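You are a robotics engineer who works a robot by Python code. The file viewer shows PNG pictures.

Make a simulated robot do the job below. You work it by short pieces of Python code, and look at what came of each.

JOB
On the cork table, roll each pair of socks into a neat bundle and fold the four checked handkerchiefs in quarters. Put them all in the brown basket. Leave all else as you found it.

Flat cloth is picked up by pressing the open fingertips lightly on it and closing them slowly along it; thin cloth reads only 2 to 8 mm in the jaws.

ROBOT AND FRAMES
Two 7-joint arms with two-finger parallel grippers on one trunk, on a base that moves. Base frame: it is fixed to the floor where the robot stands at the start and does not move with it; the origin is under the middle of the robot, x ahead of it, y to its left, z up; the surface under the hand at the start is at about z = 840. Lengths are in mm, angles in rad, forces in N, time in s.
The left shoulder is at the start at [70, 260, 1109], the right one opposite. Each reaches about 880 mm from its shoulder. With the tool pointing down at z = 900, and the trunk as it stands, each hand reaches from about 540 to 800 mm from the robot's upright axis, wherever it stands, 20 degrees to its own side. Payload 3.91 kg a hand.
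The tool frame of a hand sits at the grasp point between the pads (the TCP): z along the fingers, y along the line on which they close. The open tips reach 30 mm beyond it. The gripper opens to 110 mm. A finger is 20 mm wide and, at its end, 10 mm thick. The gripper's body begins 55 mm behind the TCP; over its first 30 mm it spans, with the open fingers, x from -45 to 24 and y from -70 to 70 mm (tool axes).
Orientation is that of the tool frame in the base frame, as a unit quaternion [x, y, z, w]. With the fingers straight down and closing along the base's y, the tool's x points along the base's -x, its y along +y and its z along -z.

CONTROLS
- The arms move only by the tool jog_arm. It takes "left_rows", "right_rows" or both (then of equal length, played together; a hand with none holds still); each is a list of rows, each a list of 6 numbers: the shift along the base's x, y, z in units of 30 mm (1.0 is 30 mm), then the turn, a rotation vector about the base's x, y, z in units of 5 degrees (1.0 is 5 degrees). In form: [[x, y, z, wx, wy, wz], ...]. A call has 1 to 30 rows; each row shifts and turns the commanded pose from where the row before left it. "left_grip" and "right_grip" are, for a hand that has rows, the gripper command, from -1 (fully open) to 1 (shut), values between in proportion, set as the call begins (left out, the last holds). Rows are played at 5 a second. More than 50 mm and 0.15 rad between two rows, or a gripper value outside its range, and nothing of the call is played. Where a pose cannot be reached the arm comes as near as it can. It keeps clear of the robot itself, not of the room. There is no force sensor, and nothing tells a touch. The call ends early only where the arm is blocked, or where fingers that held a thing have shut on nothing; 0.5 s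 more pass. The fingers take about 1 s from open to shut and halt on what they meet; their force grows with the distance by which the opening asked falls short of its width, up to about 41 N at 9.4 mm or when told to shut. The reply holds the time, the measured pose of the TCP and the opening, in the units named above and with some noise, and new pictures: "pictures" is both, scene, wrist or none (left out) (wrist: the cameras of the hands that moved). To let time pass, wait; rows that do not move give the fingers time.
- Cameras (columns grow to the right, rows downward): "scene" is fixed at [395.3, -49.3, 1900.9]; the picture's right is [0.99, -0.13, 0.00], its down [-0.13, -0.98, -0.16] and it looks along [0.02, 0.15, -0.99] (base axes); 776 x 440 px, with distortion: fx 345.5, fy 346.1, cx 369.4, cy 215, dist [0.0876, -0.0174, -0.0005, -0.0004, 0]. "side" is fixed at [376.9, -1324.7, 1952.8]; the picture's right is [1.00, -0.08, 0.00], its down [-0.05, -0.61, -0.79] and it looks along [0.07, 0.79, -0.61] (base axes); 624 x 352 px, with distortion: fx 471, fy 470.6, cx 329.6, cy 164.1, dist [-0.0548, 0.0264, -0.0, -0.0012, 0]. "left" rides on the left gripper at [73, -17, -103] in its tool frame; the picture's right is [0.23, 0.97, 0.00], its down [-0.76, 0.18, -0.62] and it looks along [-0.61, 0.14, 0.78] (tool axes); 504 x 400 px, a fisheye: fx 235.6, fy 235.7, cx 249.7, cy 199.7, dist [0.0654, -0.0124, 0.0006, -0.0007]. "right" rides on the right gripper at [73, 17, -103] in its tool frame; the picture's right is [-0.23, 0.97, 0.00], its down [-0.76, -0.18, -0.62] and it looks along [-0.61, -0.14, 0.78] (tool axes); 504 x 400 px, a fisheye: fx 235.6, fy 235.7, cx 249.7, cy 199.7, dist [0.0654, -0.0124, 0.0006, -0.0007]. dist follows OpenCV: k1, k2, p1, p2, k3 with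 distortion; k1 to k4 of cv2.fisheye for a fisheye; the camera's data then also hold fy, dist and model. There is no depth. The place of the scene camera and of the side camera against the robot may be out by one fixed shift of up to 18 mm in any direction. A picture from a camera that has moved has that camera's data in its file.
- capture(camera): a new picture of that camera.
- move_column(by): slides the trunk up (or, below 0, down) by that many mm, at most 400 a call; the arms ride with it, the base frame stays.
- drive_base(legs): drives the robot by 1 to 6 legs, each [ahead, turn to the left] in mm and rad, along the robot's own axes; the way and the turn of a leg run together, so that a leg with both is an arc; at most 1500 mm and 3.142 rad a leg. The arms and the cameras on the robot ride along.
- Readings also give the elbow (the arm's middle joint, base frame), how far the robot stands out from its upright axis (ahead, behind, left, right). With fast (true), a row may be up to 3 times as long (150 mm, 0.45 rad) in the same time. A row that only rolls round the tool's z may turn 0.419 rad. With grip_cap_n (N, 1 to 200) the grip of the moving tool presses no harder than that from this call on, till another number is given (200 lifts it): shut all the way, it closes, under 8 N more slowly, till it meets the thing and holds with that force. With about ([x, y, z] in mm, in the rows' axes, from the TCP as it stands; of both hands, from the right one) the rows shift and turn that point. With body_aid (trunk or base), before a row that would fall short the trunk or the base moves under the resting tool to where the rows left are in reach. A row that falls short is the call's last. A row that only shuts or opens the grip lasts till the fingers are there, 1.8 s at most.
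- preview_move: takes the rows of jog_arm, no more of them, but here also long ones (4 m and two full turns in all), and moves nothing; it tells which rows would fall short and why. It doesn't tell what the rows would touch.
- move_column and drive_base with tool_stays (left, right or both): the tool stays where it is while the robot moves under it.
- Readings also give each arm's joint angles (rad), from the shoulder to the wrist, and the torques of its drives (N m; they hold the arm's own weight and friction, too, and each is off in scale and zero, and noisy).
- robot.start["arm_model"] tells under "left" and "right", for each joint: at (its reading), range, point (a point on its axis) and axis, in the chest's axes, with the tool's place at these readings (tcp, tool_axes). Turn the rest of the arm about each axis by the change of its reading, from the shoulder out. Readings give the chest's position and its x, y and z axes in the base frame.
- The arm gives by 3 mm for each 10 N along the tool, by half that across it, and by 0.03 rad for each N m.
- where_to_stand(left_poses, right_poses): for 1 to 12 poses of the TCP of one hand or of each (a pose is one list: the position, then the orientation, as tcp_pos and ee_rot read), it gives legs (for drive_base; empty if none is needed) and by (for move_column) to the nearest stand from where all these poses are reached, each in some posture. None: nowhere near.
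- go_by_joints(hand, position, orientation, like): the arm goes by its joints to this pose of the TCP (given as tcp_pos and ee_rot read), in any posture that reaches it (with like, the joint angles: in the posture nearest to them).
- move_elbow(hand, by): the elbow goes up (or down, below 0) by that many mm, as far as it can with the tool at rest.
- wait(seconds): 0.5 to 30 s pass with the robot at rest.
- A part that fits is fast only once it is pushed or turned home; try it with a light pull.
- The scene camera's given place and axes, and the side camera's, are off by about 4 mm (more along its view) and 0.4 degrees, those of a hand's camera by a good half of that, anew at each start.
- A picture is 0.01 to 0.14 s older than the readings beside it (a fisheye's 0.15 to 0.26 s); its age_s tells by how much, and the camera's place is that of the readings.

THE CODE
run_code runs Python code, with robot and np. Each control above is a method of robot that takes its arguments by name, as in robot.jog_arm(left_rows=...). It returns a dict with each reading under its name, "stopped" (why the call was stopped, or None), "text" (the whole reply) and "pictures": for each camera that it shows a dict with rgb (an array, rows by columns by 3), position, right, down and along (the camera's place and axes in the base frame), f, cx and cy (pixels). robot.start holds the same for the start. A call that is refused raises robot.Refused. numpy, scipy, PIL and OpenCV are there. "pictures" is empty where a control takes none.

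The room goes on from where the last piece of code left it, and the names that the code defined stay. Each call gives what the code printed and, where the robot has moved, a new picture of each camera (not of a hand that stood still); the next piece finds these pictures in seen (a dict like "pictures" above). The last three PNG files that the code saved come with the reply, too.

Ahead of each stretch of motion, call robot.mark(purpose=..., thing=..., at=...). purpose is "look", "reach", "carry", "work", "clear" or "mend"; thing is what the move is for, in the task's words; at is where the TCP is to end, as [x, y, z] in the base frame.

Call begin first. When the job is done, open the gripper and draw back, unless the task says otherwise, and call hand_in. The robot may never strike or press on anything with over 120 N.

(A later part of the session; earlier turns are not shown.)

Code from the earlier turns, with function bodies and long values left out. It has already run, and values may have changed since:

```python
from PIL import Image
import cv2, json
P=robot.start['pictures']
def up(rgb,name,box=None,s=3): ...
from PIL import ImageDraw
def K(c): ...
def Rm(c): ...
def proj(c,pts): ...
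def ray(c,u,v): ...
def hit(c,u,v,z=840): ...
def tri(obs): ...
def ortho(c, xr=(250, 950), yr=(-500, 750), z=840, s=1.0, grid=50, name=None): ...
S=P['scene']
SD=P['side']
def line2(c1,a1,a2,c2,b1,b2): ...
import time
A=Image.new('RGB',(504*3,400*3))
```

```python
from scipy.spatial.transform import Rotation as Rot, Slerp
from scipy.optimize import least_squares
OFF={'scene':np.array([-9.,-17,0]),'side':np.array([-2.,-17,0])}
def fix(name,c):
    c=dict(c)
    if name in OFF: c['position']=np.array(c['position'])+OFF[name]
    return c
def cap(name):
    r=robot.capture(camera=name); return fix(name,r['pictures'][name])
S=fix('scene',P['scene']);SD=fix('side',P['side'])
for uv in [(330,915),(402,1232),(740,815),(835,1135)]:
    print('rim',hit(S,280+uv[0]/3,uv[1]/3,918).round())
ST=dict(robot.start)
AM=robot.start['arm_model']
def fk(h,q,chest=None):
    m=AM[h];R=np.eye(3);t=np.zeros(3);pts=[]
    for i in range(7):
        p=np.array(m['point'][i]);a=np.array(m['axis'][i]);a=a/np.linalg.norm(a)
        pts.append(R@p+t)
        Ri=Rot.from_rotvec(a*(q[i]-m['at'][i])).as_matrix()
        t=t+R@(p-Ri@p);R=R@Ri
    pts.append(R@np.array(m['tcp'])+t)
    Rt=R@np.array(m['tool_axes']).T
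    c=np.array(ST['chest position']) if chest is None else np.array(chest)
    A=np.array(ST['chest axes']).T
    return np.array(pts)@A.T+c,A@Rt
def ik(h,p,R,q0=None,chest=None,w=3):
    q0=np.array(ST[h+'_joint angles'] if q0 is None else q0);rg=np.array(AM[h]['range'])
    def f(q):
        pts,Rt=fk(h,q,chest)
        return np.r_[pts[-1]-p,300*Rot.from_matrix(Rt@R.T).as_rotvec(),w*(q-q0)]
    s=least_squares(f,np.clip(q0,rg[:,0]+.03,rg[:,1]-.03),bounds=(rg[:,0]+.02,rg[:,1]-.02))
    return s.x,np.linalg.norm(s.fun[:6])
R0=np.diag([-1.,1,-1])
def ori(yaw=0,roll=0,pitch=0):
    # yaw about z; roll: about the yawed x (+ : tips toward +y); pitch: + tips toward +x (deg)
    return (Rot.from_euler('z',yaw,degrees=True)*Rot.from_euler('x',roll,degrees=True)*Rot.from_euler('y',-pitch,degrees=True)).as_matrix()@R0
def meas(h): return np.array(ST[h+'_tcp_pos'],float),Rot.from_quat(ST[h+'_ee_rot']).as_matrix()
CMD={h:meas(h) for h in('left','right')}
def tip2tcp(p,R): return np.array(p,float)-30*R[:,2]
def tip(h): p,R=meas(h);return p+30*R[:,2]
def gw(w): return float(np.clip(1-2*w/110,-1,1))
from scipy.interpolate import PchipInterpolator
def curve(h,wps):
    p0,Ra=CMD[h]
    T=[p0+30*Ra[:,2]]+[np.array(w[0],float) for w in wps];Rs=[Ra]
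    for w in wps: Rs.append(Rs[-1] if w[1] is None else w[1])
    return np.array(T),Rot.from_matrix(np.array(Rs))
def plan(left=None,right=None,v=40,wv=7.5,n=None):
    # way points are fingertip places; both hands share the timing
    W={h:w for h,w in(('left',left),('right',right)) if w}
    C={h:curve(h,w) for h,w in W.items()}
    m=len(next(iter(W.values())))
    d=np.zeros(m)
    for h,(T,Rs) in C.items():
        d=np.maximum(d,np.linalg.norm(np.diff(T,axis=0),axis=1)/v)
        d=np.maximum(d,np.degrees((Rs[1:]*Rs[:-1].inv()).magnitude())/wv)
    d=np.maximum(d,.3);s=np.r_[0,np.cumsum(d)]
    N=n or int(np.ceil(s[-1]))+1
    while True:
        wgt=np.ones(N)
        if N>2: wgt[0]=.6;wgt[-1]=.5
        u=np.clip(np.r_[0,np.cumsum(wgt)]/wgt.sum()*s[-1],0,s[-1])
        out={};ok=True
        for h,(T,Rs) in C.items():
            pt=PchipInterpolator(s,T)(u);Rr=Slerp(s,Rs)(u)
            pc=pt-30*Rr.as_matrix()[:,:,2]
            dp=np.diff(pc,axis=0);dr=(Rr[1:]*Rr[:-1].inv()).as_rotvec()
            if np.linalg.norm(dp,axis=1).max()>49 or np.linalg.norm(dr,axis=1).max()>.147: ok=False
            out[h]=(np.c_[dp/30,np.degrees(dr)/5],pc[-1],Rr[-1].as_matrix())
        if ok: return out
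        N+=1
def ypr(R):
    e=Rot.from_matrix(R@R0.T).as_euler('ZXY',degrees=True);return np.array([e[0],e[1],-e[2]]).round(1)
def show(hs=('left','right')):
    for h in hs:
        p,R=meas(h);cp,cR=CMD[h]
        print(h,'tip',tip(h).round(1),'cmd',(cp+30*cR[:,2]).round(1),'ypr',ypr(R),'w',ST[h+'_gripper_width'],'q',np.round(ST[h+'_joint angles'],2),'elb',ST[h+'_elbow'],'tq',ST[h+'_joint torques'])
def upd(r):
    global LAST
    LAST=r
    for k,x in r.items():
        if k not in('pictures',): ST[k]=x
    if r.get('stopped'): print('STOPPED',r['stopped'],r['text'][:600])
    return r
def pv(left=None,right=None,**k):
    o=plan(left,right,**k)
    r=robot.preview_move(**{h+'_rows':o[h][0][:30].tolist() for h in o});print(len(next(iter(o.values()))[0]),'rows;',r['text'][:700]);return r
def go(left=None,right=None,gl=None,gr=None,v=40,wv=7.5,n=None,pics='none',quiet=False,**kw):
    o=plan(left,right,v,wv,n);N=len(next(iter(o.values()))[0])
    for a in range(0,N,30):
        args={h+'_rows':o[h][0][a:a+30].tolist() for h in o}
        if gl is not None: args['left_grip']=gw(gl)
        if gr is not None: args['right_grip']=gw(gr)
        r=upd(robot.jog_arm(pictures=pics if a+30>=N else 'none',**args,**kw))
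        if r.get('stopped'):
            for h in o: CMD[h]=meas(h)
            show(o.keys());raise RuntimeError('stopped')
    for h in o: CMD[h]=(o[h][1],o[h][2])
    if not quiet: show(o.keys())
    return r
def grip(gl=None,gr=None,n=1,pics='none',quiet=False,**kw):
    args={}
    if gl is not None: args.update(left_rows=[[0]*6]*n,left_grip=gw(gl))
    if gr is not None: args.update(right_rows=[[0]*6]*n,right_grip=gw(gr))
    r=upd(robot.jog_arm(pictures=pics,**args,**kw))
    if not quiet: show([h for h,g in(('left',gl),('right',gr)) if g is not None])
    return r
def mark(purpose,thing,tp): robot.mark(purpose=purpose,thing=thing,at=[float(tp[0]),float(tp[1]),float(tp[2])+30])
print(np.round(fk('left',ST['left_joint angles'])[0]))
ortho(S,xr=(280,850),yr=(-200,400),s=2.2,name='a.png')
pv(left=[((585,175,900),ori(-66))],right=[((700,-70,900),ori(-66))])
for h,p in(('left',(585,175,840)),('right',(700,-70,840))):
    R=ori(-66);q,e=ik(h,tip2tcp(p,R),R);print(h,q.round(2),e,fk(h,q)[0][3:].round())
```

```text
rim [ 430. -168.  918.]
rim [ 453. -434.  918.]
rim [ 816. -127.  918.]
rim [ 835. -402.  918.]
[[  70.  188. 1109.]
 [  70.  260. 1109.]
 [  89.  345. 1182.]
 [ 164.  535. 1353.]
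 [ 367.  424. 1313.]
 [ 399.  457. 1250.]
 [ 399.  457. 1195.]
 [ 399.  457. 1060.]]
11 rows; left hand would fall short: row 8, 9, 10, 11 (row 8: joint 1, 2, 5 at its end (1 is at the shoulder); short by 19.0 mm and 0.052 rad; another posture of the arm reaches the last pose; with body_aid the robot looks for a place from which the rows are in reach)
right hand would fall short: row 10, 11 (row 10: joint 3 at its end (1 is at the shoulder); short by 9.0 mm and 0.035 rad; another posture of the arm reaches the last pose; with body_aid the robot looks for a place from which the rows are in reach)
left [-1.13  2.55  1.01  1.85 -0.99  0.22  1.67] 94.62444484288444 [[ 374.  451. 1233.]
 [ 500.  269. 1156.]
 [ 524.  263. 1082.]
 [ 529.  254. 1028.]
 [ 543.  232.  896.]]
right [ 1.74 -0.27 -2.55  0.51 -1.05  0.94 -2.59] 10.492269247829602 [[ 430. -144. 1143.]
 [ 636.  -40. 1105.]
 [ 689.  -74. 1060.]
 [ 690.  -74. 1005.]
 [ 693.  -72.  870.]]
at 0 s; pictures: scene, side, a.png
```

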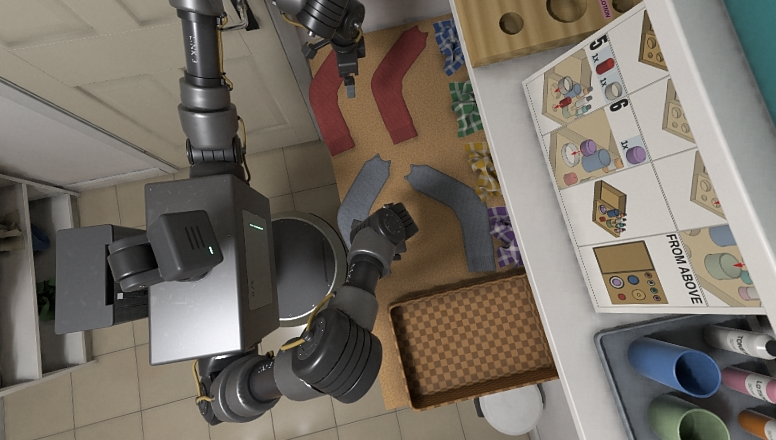

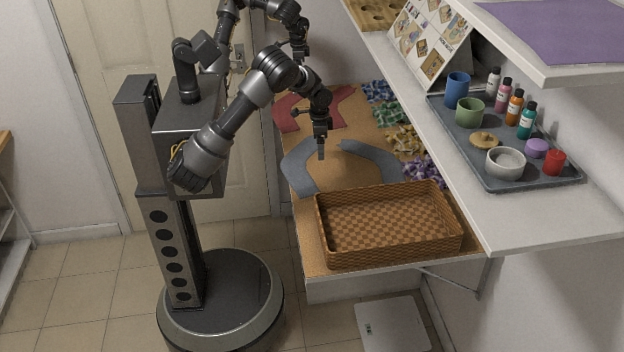

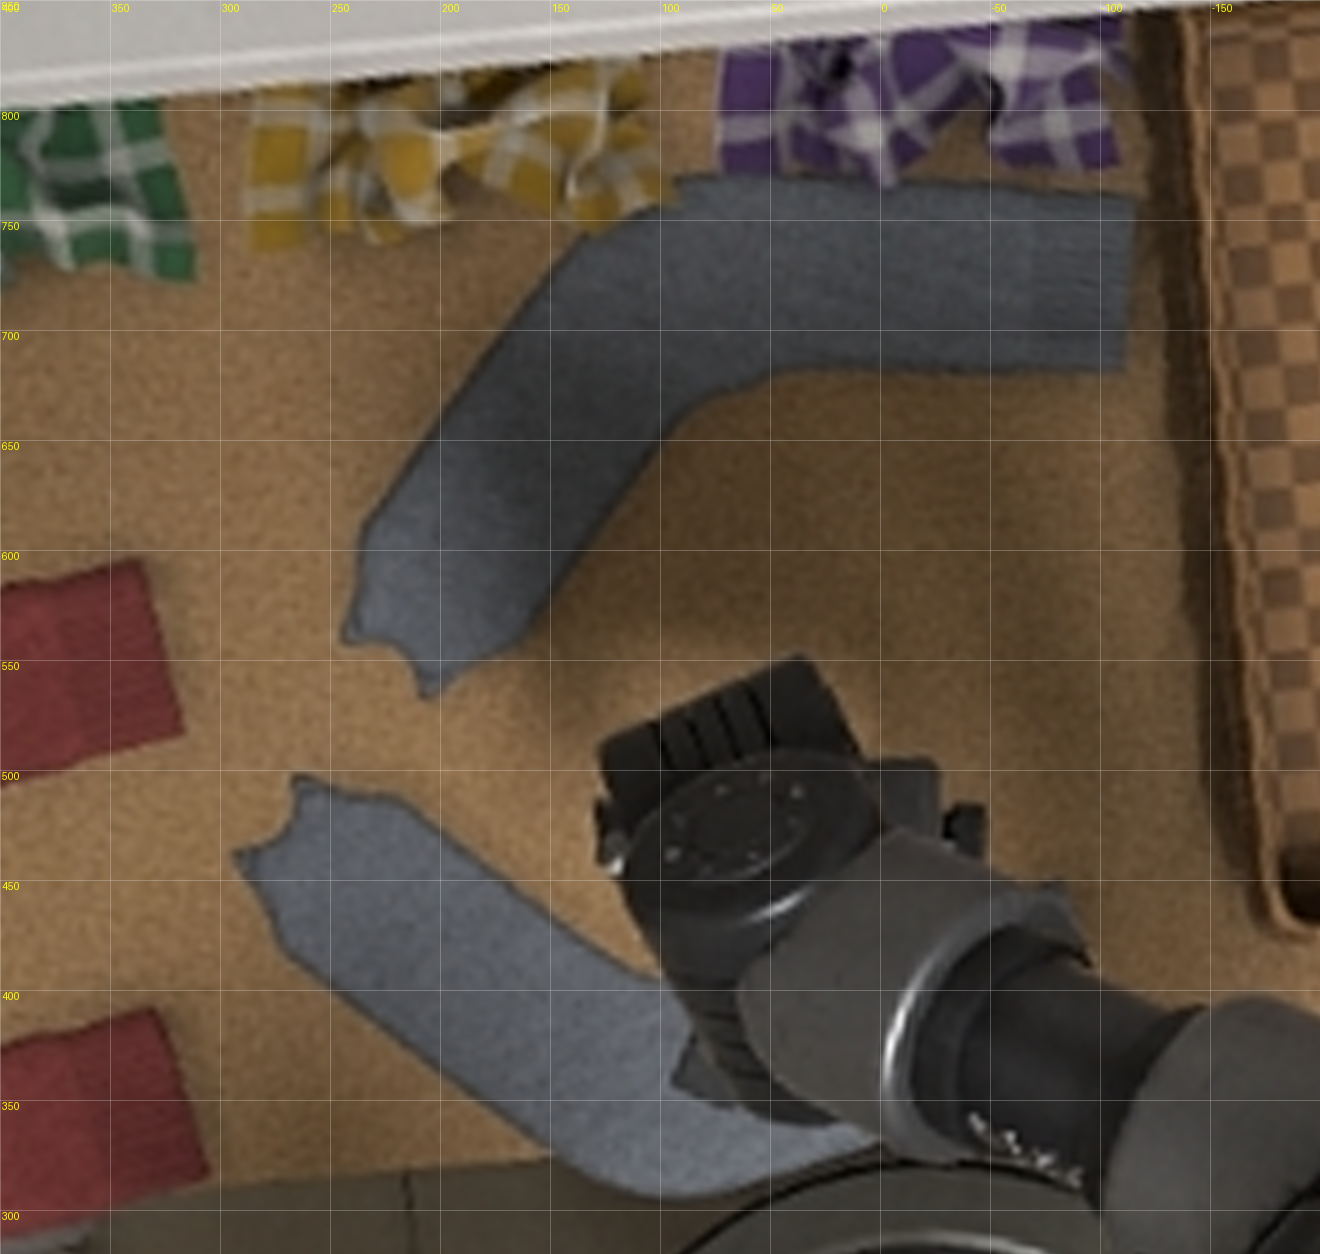

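```python
def _rot(a,t):
    x,y,z=a;c=np.cos(t);s=np.sin(t);C=1-c
    return np.array([[c+x*x*C,x*y*C-z*s,x*z*C+y*s],[y*x*C+z*s,c+y*y*C,y*z*C-x*s],[z*x*C-y*s,z*y*C+x*s,c+z*z*C]])
MM={h:(np.array(AM[h]['point']),np.array(AM[h]['axis'])/np.linalg.norm(AM[h]['axis'],axis=1)[:,None],np.array(AM[h]['at']),np.array(AM[h]['tcp']),np.array(AM[h]['tool_axes']).T,np.array(AM[h]['range'])) for h in('left','right')}
def fkj(h,q):
    Pn,Ax,at,tc,TA,rg=MM[h];R=np.eye(3);t=np.zeros(3);pts=np.zeros((8,3));ax=np.zeros((7,3))
    for i in range(7):
        pts[i]=R@Pn[i]+t;ax[i]=R@Ax[i];Ri=_rot(Ax[i],q[i]-at[i]);t=t+R@(Pn[i]-Ri@Pn[i]);R=R@Ri
    pts[7]=R@tc+t
    return pts,ax,R@TA
def ik2(h,p,R,q0,chest,it=60,center=.15,free7=False):
    rg=MM[h][5];q=np.array(q0,float);p=np.array(p)-np.array(chest)
    for k in range(it):
        pts,ax,Rt=fkj(h,q)
        e=np.r_[(p-pts[7])/300,Rot.from_matrix(R@Rt.T).as_rotvec()]
        J=np.r_[np.cross(ax,pts[7]-pts[:7]).T/300,ax.T]
        lo=q-rg[:,0];hi=rg[:,1]-q
        g=np.exp(-lo/.25)-np.exp(-hi/.25)
        if free7: g[6]=0
        Ji=J.T@np.linalg.inv(J@J.T+1e-3*np.eye(6))
        dq=Ji@e+(np.eye(7)-Ji@J)@g*center*(k<it-8)
        dq*=min(1,.4/(np.abs(dq).max()+1e-9))
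        qn=np.clip(q+dq,rg[:,0],rg[:,1])
        if free7: qn[6]=(q[6]+dq[6]+np.pi)%(2*np.pi)-np.pi
        q=qn
    pts,ax,Rt=fkj(h,q)
    err=np.linalg.norm(np.r_[(p-pts[7]),300*Rot.from_matrix(R@Rt.T).as_rotvec()])
    mg=np.minimum(q-rg[:,0],rg[:,1]-q)
    return q,err,(mg[:6].min() if free7 else mg.min()),pts+chest
rng=np.random.default_rng(0)
def allik(h,p,R,chest,n=14):
    rg=MM[h][5];out=[]
    for i in range(n):
        q,e,m,pts=ik2(h,p,R,rng.uniform(rg[:,0],rg[:,1]),chest,it=70,center=.5,free7=True)
        if e<2 and not any(np.abs(q-o[0])[:6].max()<.35 for o in out): out.append((q,m,pts))
    return sorted(out,key=lambda o:-o[1])
t0=time.time()
for cz in(1109,1250,1400):
    print('chest',cz)
    for p in[(420,400),(500,200),(600,200),(720,200),(600,0),(760,500)]:
        for q,m,pts in allik('left',np.r_[p,870.],R0,np.array([0,0,cz]))[:3]:
            print('  ',p,q.round(2),'m',round(m,2),'elb',pts[3].round(),'j5',pts[4].round())
print(time.time()-t0)
```

```text
chest 1109
   (420, 400) [-0.8   2.3   0.45  2.16 -0.91  0.16  2.66] m 0.26 elb [ 278.  532. 1273.] j5 [ 409.  394. 1137.]
   (420, 400) [ 2.1  -0.18  2.23  2.16  0.84  0.16  2.85] m 0.22 elb [ 404.  215. 1284.] j5 [ 408.  396. 1136.]
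   (420, 400) [ 2.09  1.02 -2.22  2.15 -1.27  0.12  2.63] m 0.2 elb [ 269.  569. 1203.] j5 [ 412.  395. 1137.]
   (500, 200) [ 1.98  0.43 -2.14  1.92 -1.08  0.22  3.01] m 0.38 elb [ 402.  394. 1235.] j5 [ 483.  198. 1136.]
   (600, 200) [ 1.91  0.3  -2.18  1.44 -1.11  0.39  2.7 ] m 0.35 elb [ 424.  347. 1215.] j5 [ 574.  188. 1132.]
   (720, 200) [ 1.15 -0.08 -0.23  0.76  0.5  -1.95 -0.31] m 0.06 elb [427. 224. 985.] j5 [ 652.  178. 1031.]
   (600, 0) [ 1.86 -0.18 -2.18  1.08 -1.1   0.56  2.88] m 0.22 elb [ 427.  167. 1199.] j5 [ 561.  -11. 1126.]
chest 1250
   (420, 400) [ 1.59  1.01 -2.06  1.98 -1.13 -0.17  2.49] m 0.34 elb [ 293.  567. 1240.] j5 [ 431.  408. 1136.]
   (420, 400) [ 1.71 -0.17  2.26  1.99  0.91 -0.13  2.98] m 0.23 elb [ 446.  219. 1283.] j5 [ 430.  402. 1137.]
   (500, 200) [ 1.62  0.42 -2.1   1.76 -1.06 -0.05  2.88] m 0.4 elb [ 426.  390. 1251.] j5 [ 504.  201. 1137.]
   (600, 200) [ 1.59  0.29 -2.09  1.27 -1.08  0.16  2.59] m 0.39 elb [ 441.  341. 1240.] j5 [ 589.  193. 1136.]
   (720, 200) [ 1.06 -0.05 -0.03  0.5  -0.27 -1.56  0.33] m 0.35 elb [ 415.  239. 1094.] j5 [ 647.  225. 1061.]
   (600, 0) [ 1.53 -0.22 -2.14  0.83 -1.11  0.34  2.71] m 0.18 elb [ 433.  152. 1220.] j5 [ 577.  -11. 1133.]
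   (600, 0) [ 0.72 -0.31 -0.38  1.09  0.12 -1.87  0.37] m 0.1 elb [ 327.  135. 1000.] j5 [ 531.   27. 1037.]
chest 1400
   (420, 400) [ 1.09  0.91 -1.84  1.62 -0.93 -0.31  2.21] m 0.54 elb [ 293.  541. 1276.] j5 [ 434.  419. 1134.]
   (420, 400) [ 0.09  0.03  0.38  1.68 -0.01 -1.78 -0.37] m 0.23 elb [ 133.  284. 1027.] j5 [ 349.  372. 1044.]
   (420, 400) [ 0.08  0.11  0.2   1.67  0.44 -1.79 -0.64] m 0.22 elb [ 131.  308. 1028.] j5 [ 359.  355. 1043.]
   (500, 200) [ 1.22  0.38 -1.96  1.37 -1.   -0.22  2.57] m 0.46 elb [ 406.  372. 1264.] j5 [ 514.  209. 1136.]
   (500, 200) [ 0.25 -0.05 -0.08  1.48 -0.15 -1.73  0.24] m 0.28 elb [ 193.  240. 1041.] j5 [ 426.  218. 1048.]
   (500, 200) [ 0.27 -0.   -0.29  1.46  0.47 -1.74 -0.18] m 0.27 elb [ 200.  250. 1043.] j5 [ 425.  186. 1047.]
   (600, 200) [ 1.21  0.16 -1.94  0.75 -1.02  0.05  2.24] m 0.44 elb [ 420.  292. 1256.] j5 [ 598.  197. 1137.]
   (600, 200) [ 0.56 -0.09 -0.13  0.99  0.31 -1.55 -0.16] m 0.32 elb [ 295.  223. 1096.] j5 [ 524.  188. 1061.]
   (600, 200) [ 1.25 -0.36  2.08  0.82  0.9   0.17 -2.17] m 0.04 elb [ 411.  153. 1272.] j5 [ 593.  211. 1136.]
   (600, 0) [ 0.8  -0.29 -0.37  0.46 -0.28 -1.29  0.74] m 0.11 elb [ 349.  140. 1172.] j5 [ 545.   50. 1081.]
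3.552408456802368
at 0 s; pictures: none, as the robot has not moved
```

```python
print('door foot',hit(S,165,167,0).round(),hit(S,303,144,0).round(),hit(SD,135,233,0).round(),hit(SD,265,218,0).round())
up(S['rgb'],'a.png',(150,0,380,200),5);up(SD['rgb'],'b.png',(100,0,330,240),5)
FAM={'up':[1.6,.4,-2.05,1.5,-1.05,0,2.6],'down':[.3,.1,-.2,1.3,0,-1.6,0]}
def reachmap(R,fam,cz,xs=range(800,299,-100),ys=range(600,-101,-100),z=840):
    print(fam,cz,ypr(R),'   y:',list(ys))
    for x in xs:
        row=[]
        for y in ys:
            q,e,m,pts=ik2('left',tip2tcp((x,y,z),R),R,FAM[fam],np.array([0,0,cz]),it=45,center=.4,free7=True)
            row.append('%4.2f'%m if e<3 else '  - ')
        print('  ',x,' '.join(row))
for fam,cz in(('up',1200),('up',1350),('down',1300),('down',1420)):
    for R in(ori(0),ori(0,0,30),ori(0,55),ori(0,-55)):
        reachmap(R,fam,cz)
```

```text
door foot [-657.  649.    0.] [106. 689.   0.] [-577.  616.    0.] [165. 679.   0.]
up 1200 [-0.  0. -0.]    y: [600, 500, 400, 300, 200, 100, 0, -100]
   800   -    -    -    -    -    -    -    - 
   700   -    -    -  0.13 0.10   -    -    - 
   600 0.17 0.31 0.33 0.36 0.38 0.38 0.21   - 
   500 0.27 0.29 0.32 0.36 0.39 0.41 0.33 0.06
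   400 0.19 0.22 0.27 0.28 0.29 0.41 0.32 0.08
   300 0.16 0.12 0.06   -    -  0.10 0.20 0.00
up 1200 [-0.  0. 30.]    y: [600, 500, 400, 300, 200, 100, 0, -100]
   800   -  0.07 0.56 0.63 0.57 0.27   -    - 
   700 0.72 0.69 0.64 0.58 0.52 0.46 0.32 0.06
   600 0.72 0.68 0.60 0.51 0.44 0.39 0.34 0.10
   500 0.77 0.56 0.39 0.30 0.31 0.31 0.23 0.02
   400 0.57 0.30 0.09   -    -  0.12 0.00   - 
   300 0.41 0.12   -    -    -    -    -    - 
up 1200 [-0. 55. -0.]    y: [600, 500, 400, 300, 200, 100, 0, -100]
   800   -    -    -    -    -    -    -    - 
   700   -    -    -    -    -    -    -    - 
   600 0.04   -    -    -    -    -    -    - 
   500 0.00   -    -    -    -    -    -    - 
   400   -    -    -  0.00   -    -    -    - 
   300   -    -    -  0.04   -    -    -    - 
up 1200 [ -0. -55.  -0.]    y: [600, 500, 400, 300, 200, 100, 0, -100]
   800   -    -    -    -    -    -    -    - 
   700   -    -    -    -  0.43 0.56 0.49   - 
   600   -    -  0.40 0.69 0.82 0.88 0.81 0.59
   500   -  0.28 0.67 0.81 0.84 0.78 0.80 0.74
   400 0.03 0.49 0.70 0.66 0.50 0.44 0.46 0.58
   300   -  0.45 0.65 0.40 0.23 0.16 0.19 0.32
up 1350 [-0.  0. -0.]    y: [600, 500, 400, 300, 200, 100, 0, -100]
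   800   -    -    -    -    -    -    -    - 
   700   -    -    -    -    -    -    -    - 
   600   -  0.45 0.46 0.44 0.43 0.39 0.04   - 
   500 0.50 0.49 0.47 0.45 0.44 0.41 0.30   - 
   400 0.54 0.51 0.47 0.44 0.42 0.40 0.33 0.08
   300 0.65 0.59 0.42 0.33 0.34 0.34 0.26 0.04
up 1350 [-0.  0. 30.]    y: [600, 500, 400, 300, 200, 100, 0, -100]
   800   -    -    -    -    -    -    -    - 
   700   -  0.71 0.88 0.85 0.75 0.53 0.26   - 
   600 0.89 0.90 0.90 0.84 0.71 0.59 0.42 0.18
   500 0.91 0.86 0.70 0.63 0.61 0.38 0.28 0.24
   400 0.87 0.62 0.46 0.38 0.31 0.13 0.10 0.01
   300 0.73 0.48 0.30 0.03   -    -    -    - 
up 1350 [-0. 55. -0.]    y: [600, 500, 400, 300, 200, 100, 0, -100]
   800   -    -    -    -    -    -    -    - 
   700   -    -    -    -    -    -    -    - 
   600 0.52 0.53 0.40   -    -    -    -    - 
   500 0.12 0.01   -    -    -    -    -    - 
   400 0.04 0.00   -    -    -    -    -    - 
   300   -    -    -    -    -    -    -    - 
up 1350 [ -0. -55.  -0.]    y: [600, 500, 400, 300, 200, 100, 0, -100]
   800   -    -    -    -    -    -    -    - 
   700   -    -    -    -    -    -    -    - 
   600   -    -    -  0.19 0.64 0.74 0.59 0.34
   500   -    -  0.59 0.79 0.87 0.90 0.83 0.61
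   400   -  0.53 0.79 0.87 0.90 0.84 0.86 0.73
   300 0.36 0.71 0.86 0.80 0.65 0.59 0.62 0.73
down 1300 [-0.  0. -0.]    y: [600, 500, 400, 300, 200, 100, 0, -100]
   800   -    -    -    -    -    -    -    - 
   700   -    -  0.30 0.47 0.34 0.17   -    - 
   600 0.46 0.26 0.17 0.13 0.13 0.18 0.10   - 
   500 0.17 0.05 0.00   -    -  0.00 0.06 0.01
   400 0.02   -    -    -    -    -    -  0.04
   300   -    -    -    -    -    -    -    - 
down 1300 [-0.  0. 30.]    y: [600, 500, 400, 300, 200, 100, 0, -100]
   800   -    -  0.20 0.49 0.40   -    -    - 
   700 0.53 0.62 0.53 0.49 0.46 0.40 0.28   - 
   600 0.62 0.44 0.34 0.38 0.47 0.48 0.37 0.19
   500 0.40 0.25 0.20 0.32 0.48 0.42 0.38 0.29
   400 0.22 0.21 0.27 0.24 0.25 0.31 0.23 0.23
   300 0.06 0.06 0.15 0.05 0.06 0.15 0.06 0.07
down 1300 [-0. 55. -0.]    y: [600, 500, 400, 300, 200, 100, 0, -100]
   800   -    -    -    -    -    -    -    - 
   700   -    -    -    -    -    -    -    - 
   600 0.46 0.26 0.11 0.04 0.06   -    -    - 
   500 0.26 0.06   -    -    -    -    -    - 
   400 0.17   -    -    -    -    -    -    - 
   300 0.15   -    -    -    -    -    -    - 
down 1300 [ -0. -55.  -0.]    y: [600, 500, 400, 300, 200, 100, 0, -100]
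   800   -    -    -    -    -    -    -    - 
   700   -    -    -    -    -    -    -    - 
   600   -    -    -  0.04 0.05 0.04   -  0.09
   500   -  0.03   -    -    -    -    -    - 
   400   -    -    -    -    -    -    -    - 
   300   -    -    -    -    -    -    -    - 
down 1420 [-0.  0. -0.]    y: [600, 500, 400, 300, 200, 100, 0, -100]
   800   -    -    -    -    -    -    -    - 
   700   -    -    -    -    -    -    -    - 
   600   -  0.42 0.57 0.46 0.36 0.26 0.04   - 
   500 0.57 0.43 0.36 0.34 0.34 0.29 0.18 0.02
   400 0.39 0.31 0.28 0.27 0.27 0.28 0.28 0.11
   300 0.32 0.27 0.27 0.29 0.29 0.27 0.28 0.21
down 1420 [-0.  0. 30.]    y: [600, 500, 400, 300, 200, 100, 0, -100]
   800   -    -    -    -    -    -    -    - 
   700   -  0.18 0.59 0.55 0.48 0.36   -    - 
   600 0.63 0.62 0.60 0.60 0.58 0.50 0.36 0.09
   500 0.62 0.51 0.60 0.65 0.67 0.63 0.47 0.25
   400 0.48 0.25 0.68 0.60 0.61 0.68 0.57 0.32
   300 0.40 0.23 0.54 0.45 0.48 0.44 0.40 0.32
down 1420 [-0. 55. -0.]    y: [600, 500, 400, 300, 200, 100, 0, -100]
   800   -    -    -    -    -    -    -    - 
   700   -    -    -    -    -    -    -    - 
   600   -    -    -    -    -    -    -    - 
   500 0.59 0.38 0.23 0.14 0.16   -    -    - 
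   400 0.44 0.23 0.06   -    -    -    -    - 
   300 0.39 0.15   -    -    -    -    -    - 
down 1420 [ -0. -55.  -0.]    y: [600, 500, 400, 300, 200, 100, 0, -100]
   800   -    -    -    -    -    -    -    - 
   700   -    -    -    -    -    -    -    - 
   600   -    -    -    -    -    -    -    - 
   500   -    -    -  0.15 0.15 0.04 0.12 0.17
   400   -    -    -    -    -    -    -    - 
   300   -    -    -    -    -    -    -    -
at 0 s; pictures: a.png, b.png
```

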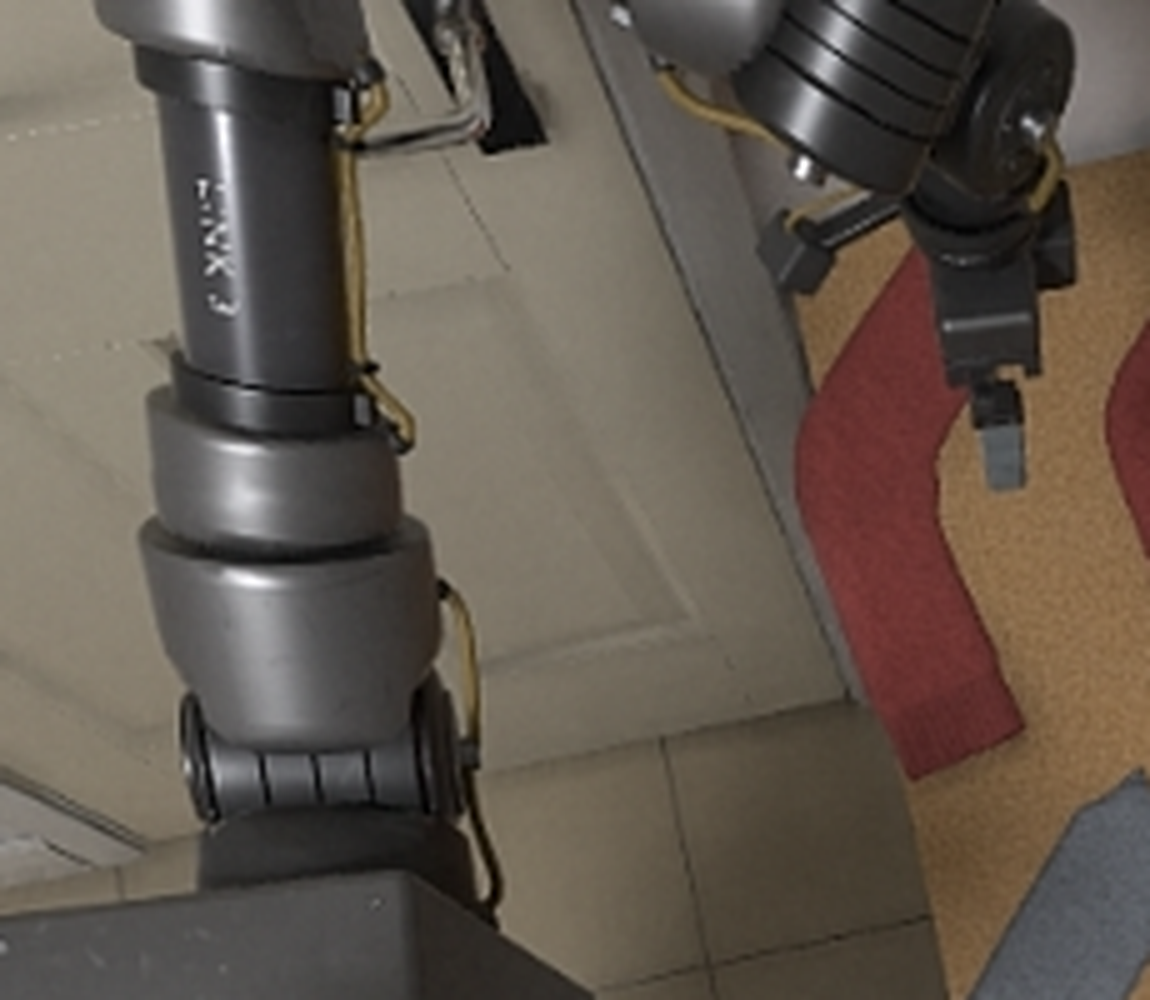

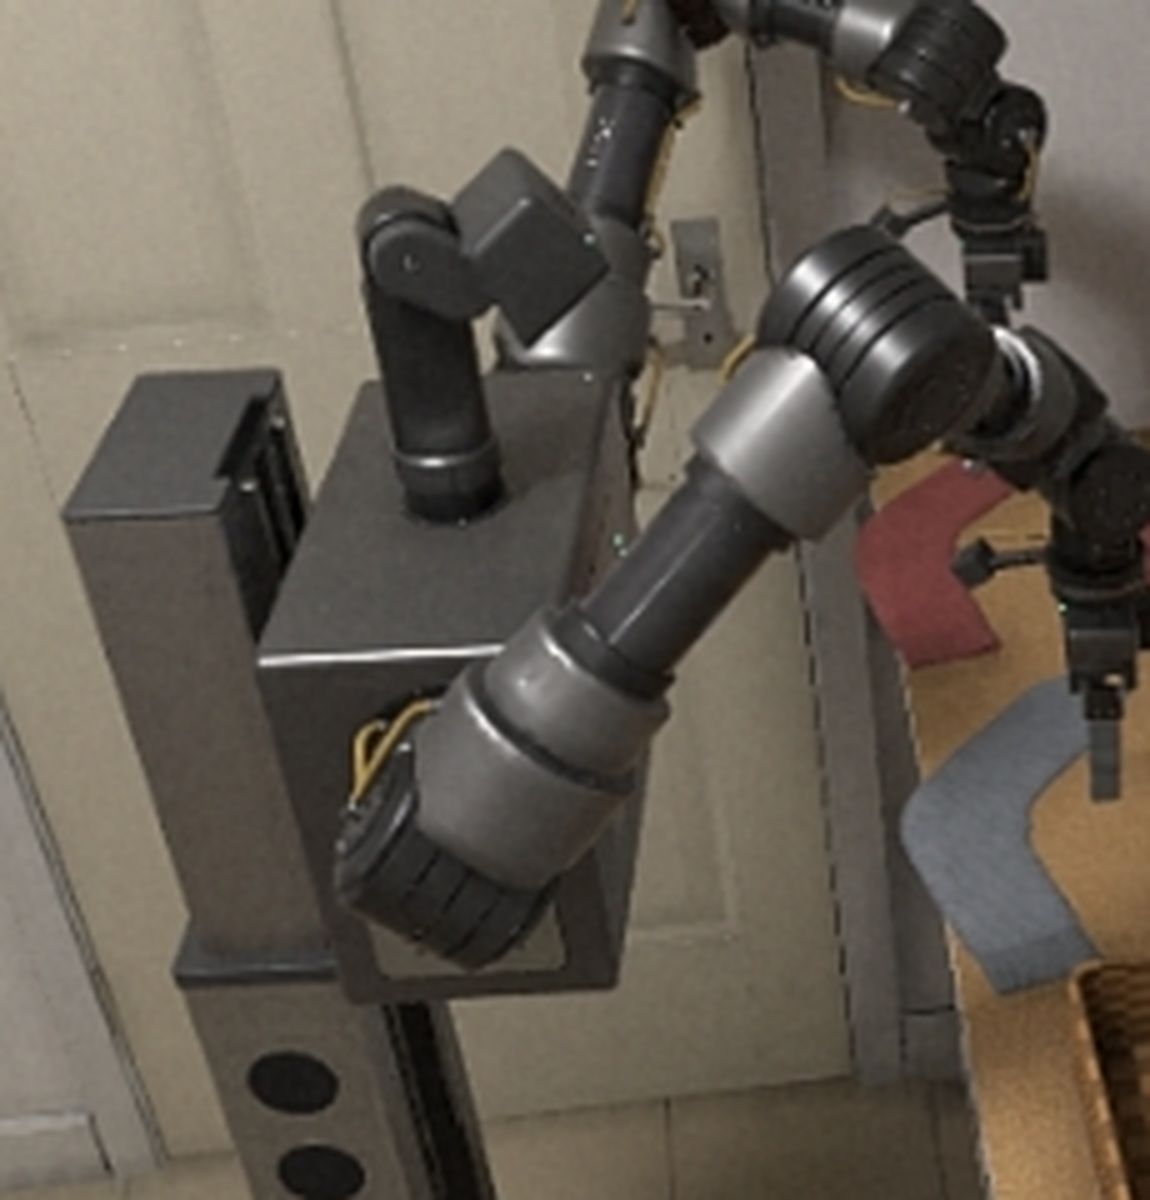

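```python
def Rz(t): return _rot((0,0,1.),t)
def chest_now(): return np.array(ST['chest position']),np.array(ST['chest axes']).T
def clear(pts,Rt):
    # clearances (mm) of arm skin to shelf and to the left wall
    caps=[(pts[1],pts[3],60),(pts[3],pts[3],75),(pts[3],pts[4],52),(pts[4],pts[5],55),(pts[5],pts[7]-90*Rt[:,2],45),
          (pts[7]+Rt@[0,-60,-70],pts[7]+Rt@[0,60,-70],32),(pts[7]+Rt@[73,0,-103],pts[7]+Rt@[73,0,-103],38)]
    sh=wl=1e9
    for a,b,r in caps:
        p=a+np.linspace(0,1,8)[:,None]*(b-a)
        dx=np.maximum(652-.08*p[:,1]-p[:,0],0);dz=np.maximum(1250-p[:,2],0)
        sh=min(sh,np.hypot(dx,dz).min()-r);wl=min(wl,(664+.085*p[:,0]-p[:,1]).min()-r)
    return round(sh),round(wl)
def world(h,q,c,A):
    pts,ax,Rt=fkj(h,q);return pts@A.T+c,A@Rt
qa=np.array(ST['left_joint angles']);c=np.array([0,0,1109.]);A=Rz(-.38)
for p,R in[((430,330,1020),ori(-30)),((430,400,1060),ori(-20)),((400,330,1020),ori(-30,-15,10)),((450,280,1000),ori(-45,-10,15))]:
    qb,e,m,pts=ik2('left',np.array(p,float),R,FAM['up'],c,center=.4)
    print(p,qb.round(2),round(e,1),round(m,2))
    for t in np.linspace(0,1,7):
        pts,Rt=world('left',qa+t*(qb-qa),c,A);print('   ',pts[3].round(),pts[7].round(),ypr(Rt),clear(pts,Rt))
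for t in(0,-.2,-.38):
    print(t,[clear(*world(h,np.array(ST[h+'_joint angles']),c,Rz(t))) for h in('left','right')])
```

```text
(430, 330, 1020) [ 2.47  0.77 -2.23  2.15 -1.26  0.52  2.29] 0.0 0.2
    [ 351.  436. 1354.] [ 540.  276. 1061.] [-21.7   0.1  -0.2] (35, 183)
    [ 283.  530. 1283.] [ 511.  353. 1029.] [ -9.1 -13.1   3.6] (64, 83)
    [ 281.  569. 1180.] [497. 332. 966.] [ -8.4 -28.6   2.7] (100, 44)
    [ 340.  550. 1109.] [498. 246. 932.] [-19.5 -38.4   3.2] (101, 68)
    [ 420.  494. 1114.] [496. 158. 937.] [-37.1 -36.6   5.8] (81, 131)
    [ 464.  427. 1198.] [498. 119. 965.] [-49.5 -22.4   4.5] (67, 202)
    [ 433.  373. 1323.] [ 522.  147. 1020.] [-51.8   0.   -0. ] (70, 253)
(430, 400, 1060) [ 2.63  0.85 -2.37  2.   -1.39  0.6   2.16] 0.0 0.07
    [ 351.  436. 1354.] [ 540.  276. 1061.] [-21.7   0.1  -0.2] (35, 183)
    [ 278.  530. 1287.] [ 511.  364. 1036.] [ -7.9 -12.7   3.5] (63, 82)
    [ 272.  571. 1185.] [497. 353. 974.] [ -6.1 -28.2   1.9] (96, 41)
    [ 329.  556. 1115.] [504. 277. 938.] [-16.  -37.8   1.3] (91, 61)
    [ 405.  506. 1124.] [513. 199. 945.] [-32.  -35.8   3.1] (62, 117)
    [ 442.  450. 1210.] [527. 171. 984.] [-42.5 -21.5   2.2] (38, 177)
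    [ 401.  410. 1330.] [ 548.  212. 1060.] [-41.8   0.    0. ] (32, 213)
(400, 330, 1020) [ 2.43  1.08 -2.07  2.22 -1.23  0.58  2.28] 0.0 0.23
    [ 351.  436. 1354.] [ 540.  276. 1061.] [-21.7   0.1  -0.2] (35, 183)
    [ 278.  522. 1301.] [ 510.  352. 1046.] [-10.4 -10.7   4.7] (66, 91)
    [ 258.  568. 1212.] [492. 350. 998.] [ -9.  -24.8   5.9] (100, 43)
    [ 293.  571. 1138.] [491. 288. 964.] [-17.6 -35.5   7.7] (111, 43)
    [ 357.  540. 1116.] [492. 211. 963.] [-33.1 -37.8  11.6] (96, 79)
    [ 410.  497. 1161.] [489. 160. 985.] [-46.5 -30.   12.9] (81, 127)
    [ 414.  460. 1252.] [ 494.  158. 1020.] [-51.8 -15.   10. ] (78, 164)
(450, 280, 1000) [ 2.27  0.92 -2.03  2.14 -1.11  0.45  2.1 ] 0.0 0.35
    [ 351.  436. 1354.] [ 540.  276. 1061.] [-21.7   0.1  -0.2] (35, 183)
    [ 286.  524. 1292.] [ 519.  348. 1036.] [-12.4 -11.7   5.6] (61, 89)
    [ 275.  567. 1198.] [509. 338. 981.] [-13.6 -25.9   8.7] (96, 46)
    [ 319.  561. 1123.] [514. 263. 945.] [-25.5 -36.   13.3] (103, 55)
    [ 391.  518. 1105.] [516. 170. 945.] [-44.1 -36.8  19.5] (89, 105)
    [ 449.  459. 1158.] [512. 105. 966.] [-59.5 -27.   20.6] (68, 168)
    [ 454.  404. 1261.] [ 522.   93. 1000.] [-66.8 -10.   15. ] (72, 223)
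0 [(161, 68), (153, 585)]
-0.2 [(86, 120), (163, 677)]
-0.38 [(35, 183), (187, 760)]
at 0 s; pictures: none, as the robot has not moved
```

```python
mark('reach','grey sock',(490,140,960))
r=upd(robot.drive_base(legs=[[-25,-.43]]))
print(ST['robot x, y, heading'],ST['chest position'])
for h in CMD: CMD[h]=meas(h)
show()
c,A=chest_now()
qa=np.array(ST['left_joint angles'])
pr=np.array([440,290,-120.]);Rr=ori(-35,-10,12)
qb,e,m,pts=ik2('left',pr,Rr,FAM['up'],np.zeros(3),center=.4);print(qb.round(2),e,m)
for t in np.linspace(0,1,9):
    pts,Rt=world('left',qa+t*(qb-qa),c,A);print('   ',pts[3].round(),pts[7].round(),ypr(Rt),clear(pts,Rt))
tgt=(A@pr+c,A@Rr)
```

```text
[-22.7, 7.2, -0.432] [-23.4, 5.9, 1108.5]
left tip [ 530.   254.6 1029.6] cmd [ 530.   254.6 1029.6] ypr [-24.6   0.1  -0.2] w 110.0 q [-0.26  2.3   0.38  2.02 -1.25  0.64  2.37] elb [349.0, 422.0, 1353.0] tq [11.83, 11.99, 6.11, -3.2, 0.04, -0.13, 0.01]
right tip [ 401.6 -161.1  956.4] cmd [ 401.6 -161.1  956.4] ypr [-24.7  -0.1   0. ] w 110.0 q [ 2.42 -0.18 -2.27  1.76 -0.56  0.68 -2.72] elb [205.0, -284.0, 1371.0] tq [14.48, 6.33, 0.38, -6.2, -0.4, 0.19, 0.09]
[ 2.28  0.93 -2.05  2.19 -1.13  0.41  2.28] 2.3858485893499445e-13 0.3213737126000722
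    [ 349.  423. 1353.] [ 530.  254. 1060.] [-24.6   0.1  -0.2] (46, 195)
    [ 300.  496. 1312.] [ 516.  317. 1045.] [-15.5  -7.9   4.3] (61, 119)
    [ 276.  543. 1246.] [ 503.  334. 1006.] [-12.  -18.4   6.1] (86, 70)
    [ 285.  561. 1176.] [498. 305. 964.] [-14.2 -28.4   7.1] (108, 53)
    [ 322.  550. 1122.] [498. 245. 939.] [-22.3 -35.5   9.2] (112, 66)
    [ 374.  519. 1102.] [495. 176. 934.] [-34.4 -37.5  12.7] (107, 102)
    [ 423.  475. 1122.] [490. 118. 944.] [-46.8 -33.3  15.3] (95, 150)
    [ 452.  430. 1178.] [487.  86. 962.] [-55.6 -23.7  14.9] (90, 198)
    [ 448.  391. 1258.] [497.  85. 988.] [-59.7 -10.1  12. ] (97, 236)
at 2 s; pictures: scene, right, left, side
```

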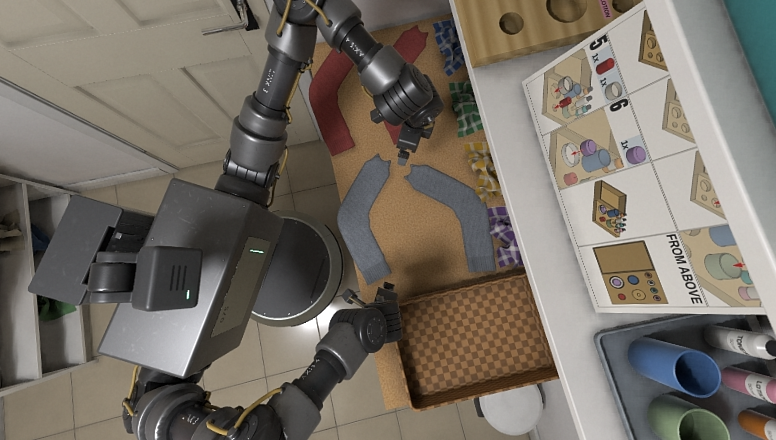

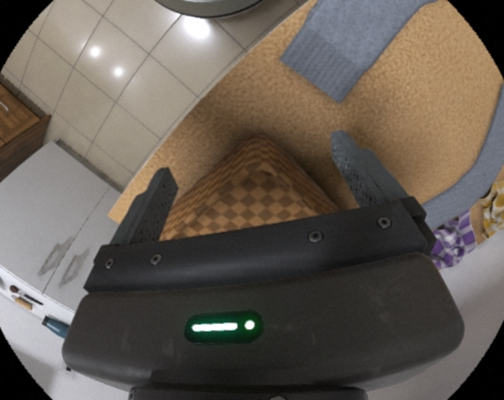

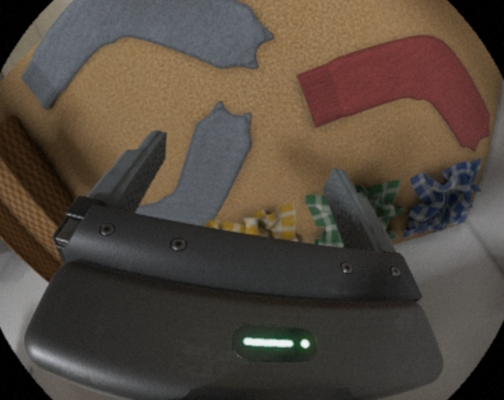

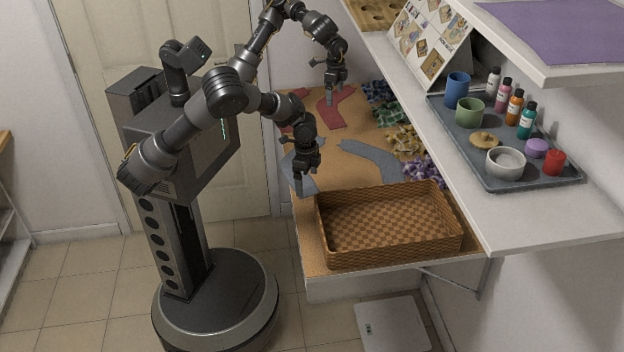

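```python
S1=fix('scene',seen['scene']);L1=seen['left'];R1=seen['right']
pr=np.array([440,290,-130.]);Rr=ori(-35,-14,12)
qb,e,m,pts=ik2('left',pr,Rr,FAM['up'],np.zeros(3),center=.4);print(qb.round(2),e,m)
zs=[world('left',qa+t*(qb-qa),c,A)[0][7][2] for t in np.linspace(0,1,21)];print(min(zs),zs[-1])
tgt=(A@pr+c,A@Rr)
try:
    r=upd(robot.go_by_joints(hand='left',position=tgt[0].tolist(),orientation=Rot.from_matrix(tgt[1]).as_quat().tolist(),like=qb.tolist()))
    CMD['left']=meas('left');show();print(r['text'][:300])
except robot.Refused as e: print('REF',e)
```

```text
[ 2.22  0.96 -2.03  2.16 -1.12  0.43  2.25] 1.0211556568192095e-13 0.3498253057872176
930.6030832239335 978.078
left tip [494.7  76.7 949.7] cmd [494.7  76.7 949.7] ypr [-59.6 -14.3  12.2] w 110.0 q [ 2.17  0.98 -1.96  2.16 -1.16  0.43  2.24] elb [454.0, 400.0, 1232.0] tq [16.15, -5.51, 7.88, -2.01, 0.57, 0.05, 0.01]
right tip [ 401.1 -161.6  956.6] cmd [ 401.6 -161.1  956.4] ypr [-24.7  -0.1   0. ] w 110.0 q [ 2.42 -0.18 -2.27  1.76 -0.56  0.68 -2.72] elb [205.0, -284.0, 1371.0] tq [14.46, 6.73, 0.37, -6.65, -0.22, 0.11, 0.01]
time: 6.8
left_tcp_pos: [497.7, 85.8, 978.1]
left_ee_rot: [0.479, 0.863, -0.16, 0.03]
left_gripper_width: 110.0
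left_joint angles: [2.175, 0.981, -1.955, 2.159, -1.159, 0.429, 2.243]
left_joint torques: [16.15, -5.51, 7.88, -2.01, 0.57, 0.05, 0.01]
left_elbow: [454.0, 400.0, 1232.0]
right_tcp_pos: [
at 7 s; pictures: scene, left, side
```

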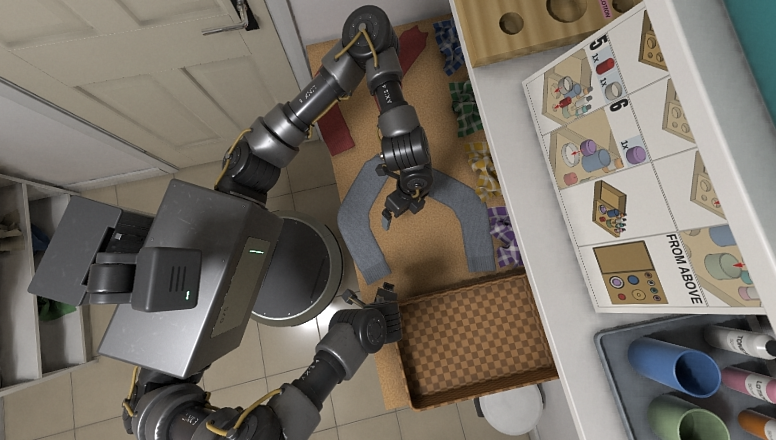

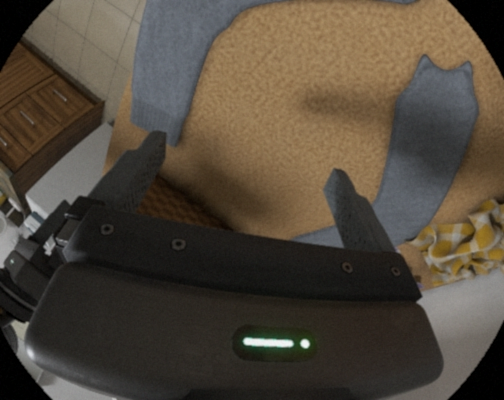

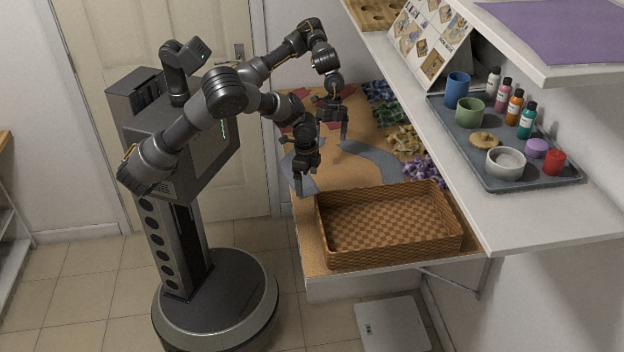

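```python
Lw=[((535,140,945),ori(-64,-6,5))];Rw=[((505,-185,962),ori(-45))]
r=pv(left=Lw,right=Rw)
if 'short' not in r['text']:
    mark('reach','grey sock',(590,175,900))
    go(left=Lw,right=Rw,gl=46,gr=46)
    upd(robot.move_column(by=140,tool_stays='both'));show();print(ST['chest position'])
    upd(robot.drive_base(legs=[[95,.535]],tool_stays='both'));show();print(ST['robot x, y, heading'],ST['chest position'])
    for h in CMD: CMD[h]=meas(h)
```

```text
4 rows; every row is in reach
left tip [534.7 140.  944.9] cmd [535. 140. 945.] ypr [-64.1  -5.7   4.8] w 45.6 q [ 2.28  0.94 -2.13  2.04 -1.31  0.44  1.95] elb [447.0, 394.0, 1255.0] tq [15.71, -6.24, 7.65, -2.0, 0.12, -0.06, 0.02]
right tip [ 504.5 -185.7  961.8] cmd [ 505. -185.  962.] ypr [-44.9   0.    0.1] w 45.6 q [ 2.26 -0.3  -2.41  1.27 -0.65  0.91 -2.63] elb [248.0, -260.0, 1317.0] tq [17.32, 6.47, 0.21, -7.63, -0.2, 0.09, 0.01]
left tip [535.1 140.3 944.2] cmd [535. 140. 945.] ypr [-64.1  -5.7   4.8] w 45.6 q [ 1.96  0.95 -2.21  2.03 -1.08  0.13  1.92] elb [479.0, 384.0, 1323.0] tq [17.19, -3.92, 7.22, -0.35, 0.28, -0.1, -0.08]
right tip [ 505.3 -185.2  961.1] cmd [ 505. -185.  962.] ypr [-44.9   0.    0.1] w 45.6 q [ 2.   -0.34 -2.48  1.28 -0.61  0.66 -2.6 ] elb [289.0, -268.0, 1374.0] tq [17.26, 4.54, 0.05, -5.88, -0.22, 0.1, 0.05]
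[-23.7, 5.3, 1248.5]
left tip [533.8 140.7 944.6] cmd [535. 140. 945.] ypr [-64.2  -5.8   4.7] w 45.6 q [ 1.83  0.29 -2.03  1.85 -1.03  0.21  1.9 ] elb [461.0, 376.0, 1331.0] tq [23.58, 1.42, 7.63, -0.34, 0.28, -0.02, -0.01]
right tip [ 503.9 -184.8  961.8] cmd [ 505. -185.  962.] ypr [-44.7  -0.    0.3] w 45.6 q [ 2.19  0.32 -2.55  2.26 -0.65  0.06 -2.16] elb [484.0, -332.0, 1441.0] tq [14.42, 0.15, 1.02, -1.85, -0.3, 0.21, 0.05]
[64.5, -11.4, 0.104] [67.8, -9.8, 1249.4]
at 16 s; pictures: scene, right, left, side
```

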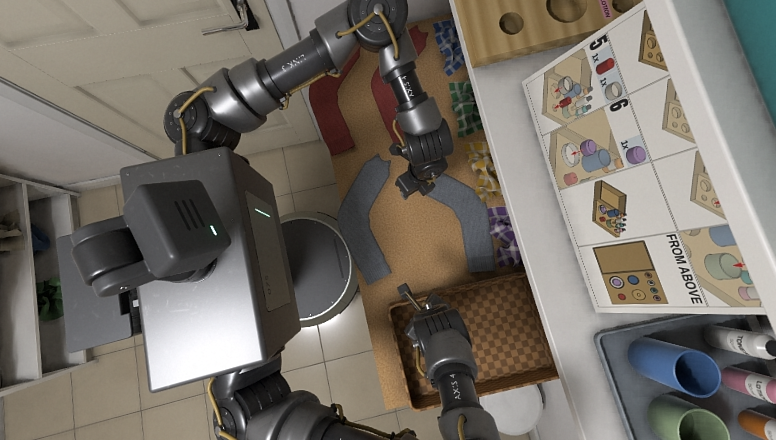

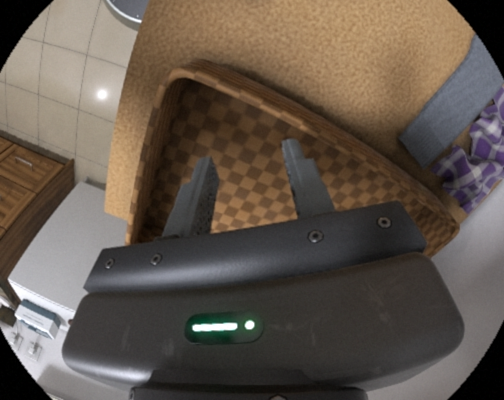

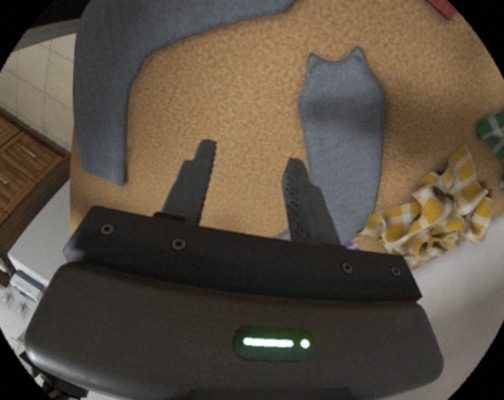

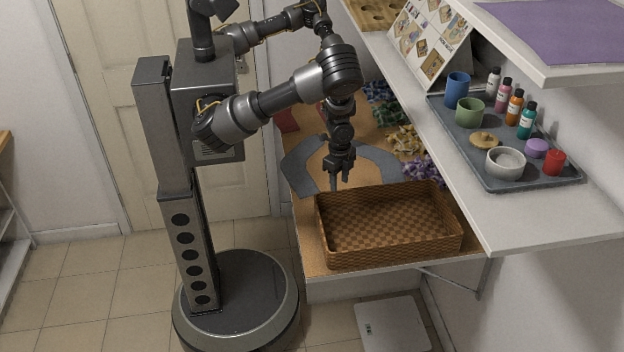

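```python
def simrows(h,rows,q=None,start=None):
    c,A=chest_now();q=np.array(ST[h+'_joint angles'] if q is None else q,float)
    p,R=start or CMD[h];out=[]
    for r in rows:
        p=p+r[:3]*30;R=Rot.from_rotvec(np.radians(r[3:]*5)).as_matrix()@R
        q,e,m,_=ik2(h,A.T@(p-c),A.T@R,q,np.zeros(3),it=12,center=.03)
        pts,Rt=world(h,q,c,A);out.append((q,e,m,pts,clear(pts,Rt)))
    return out
def chk(left=None,right=None,prev=True,**k):
    o=plan(left,right,**k);ok=True
    for h in o:
        s=simrows(h,o[h][0])
        sh=min(x[4][0] for x in s);wl=min(x[4][1] for x in s)
        print(' sim',h,len(s),'rows err %.0f margin %.2f'%(max(x[1] for x in s),min(x[2] for x in s)),'shelf',sh,'wall',wl,'q',s[-1][0].round(2),'elb',s[-1][3][3].round())
        ok&=sh>8 and wl>8
    if prev:
        r=robot.preview_move(**{h+'_rows':o[h][0][:30].tolist() for h in o})
        if 'short' in r['text']: print(r['text'][:600]);ok=False
    return ok
ortho(seen['left'],xr=(430,800),yr=(-50,350),s=2.5,z=841,name='a.png')
ortho(seen['right'],xr=(560,900),yr=(-200,150),s=2.5,z=841,name='b.png')
ortho(S1,xr=(280,850),yr=(-200,400),s=2.2,z=841,name='c.png')
chk(left=[((590,165,900),ori(-60)),((590,165,840),None)],right=[((640,-90,940),ori(-66)),((705,-70,840),None)])
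```

```text
sim left 9 rows err 0 margin 0.40 shelf 21 wall 256 q [ 1.64  0.17 -2.16  1.52 -1.    0.1   1.78] elb [ 481.  334. 1260.]
 sim right 9 rows err 0 margin 0.07 shelf -12 wall 687 q [ 1.66  0.01 -2.42  1.09 -0.82  0.44 -2.23] elb [ 540. -203. 1261.]
at 16 s; pictures: scene, side, a.png, b.png, c.png
```

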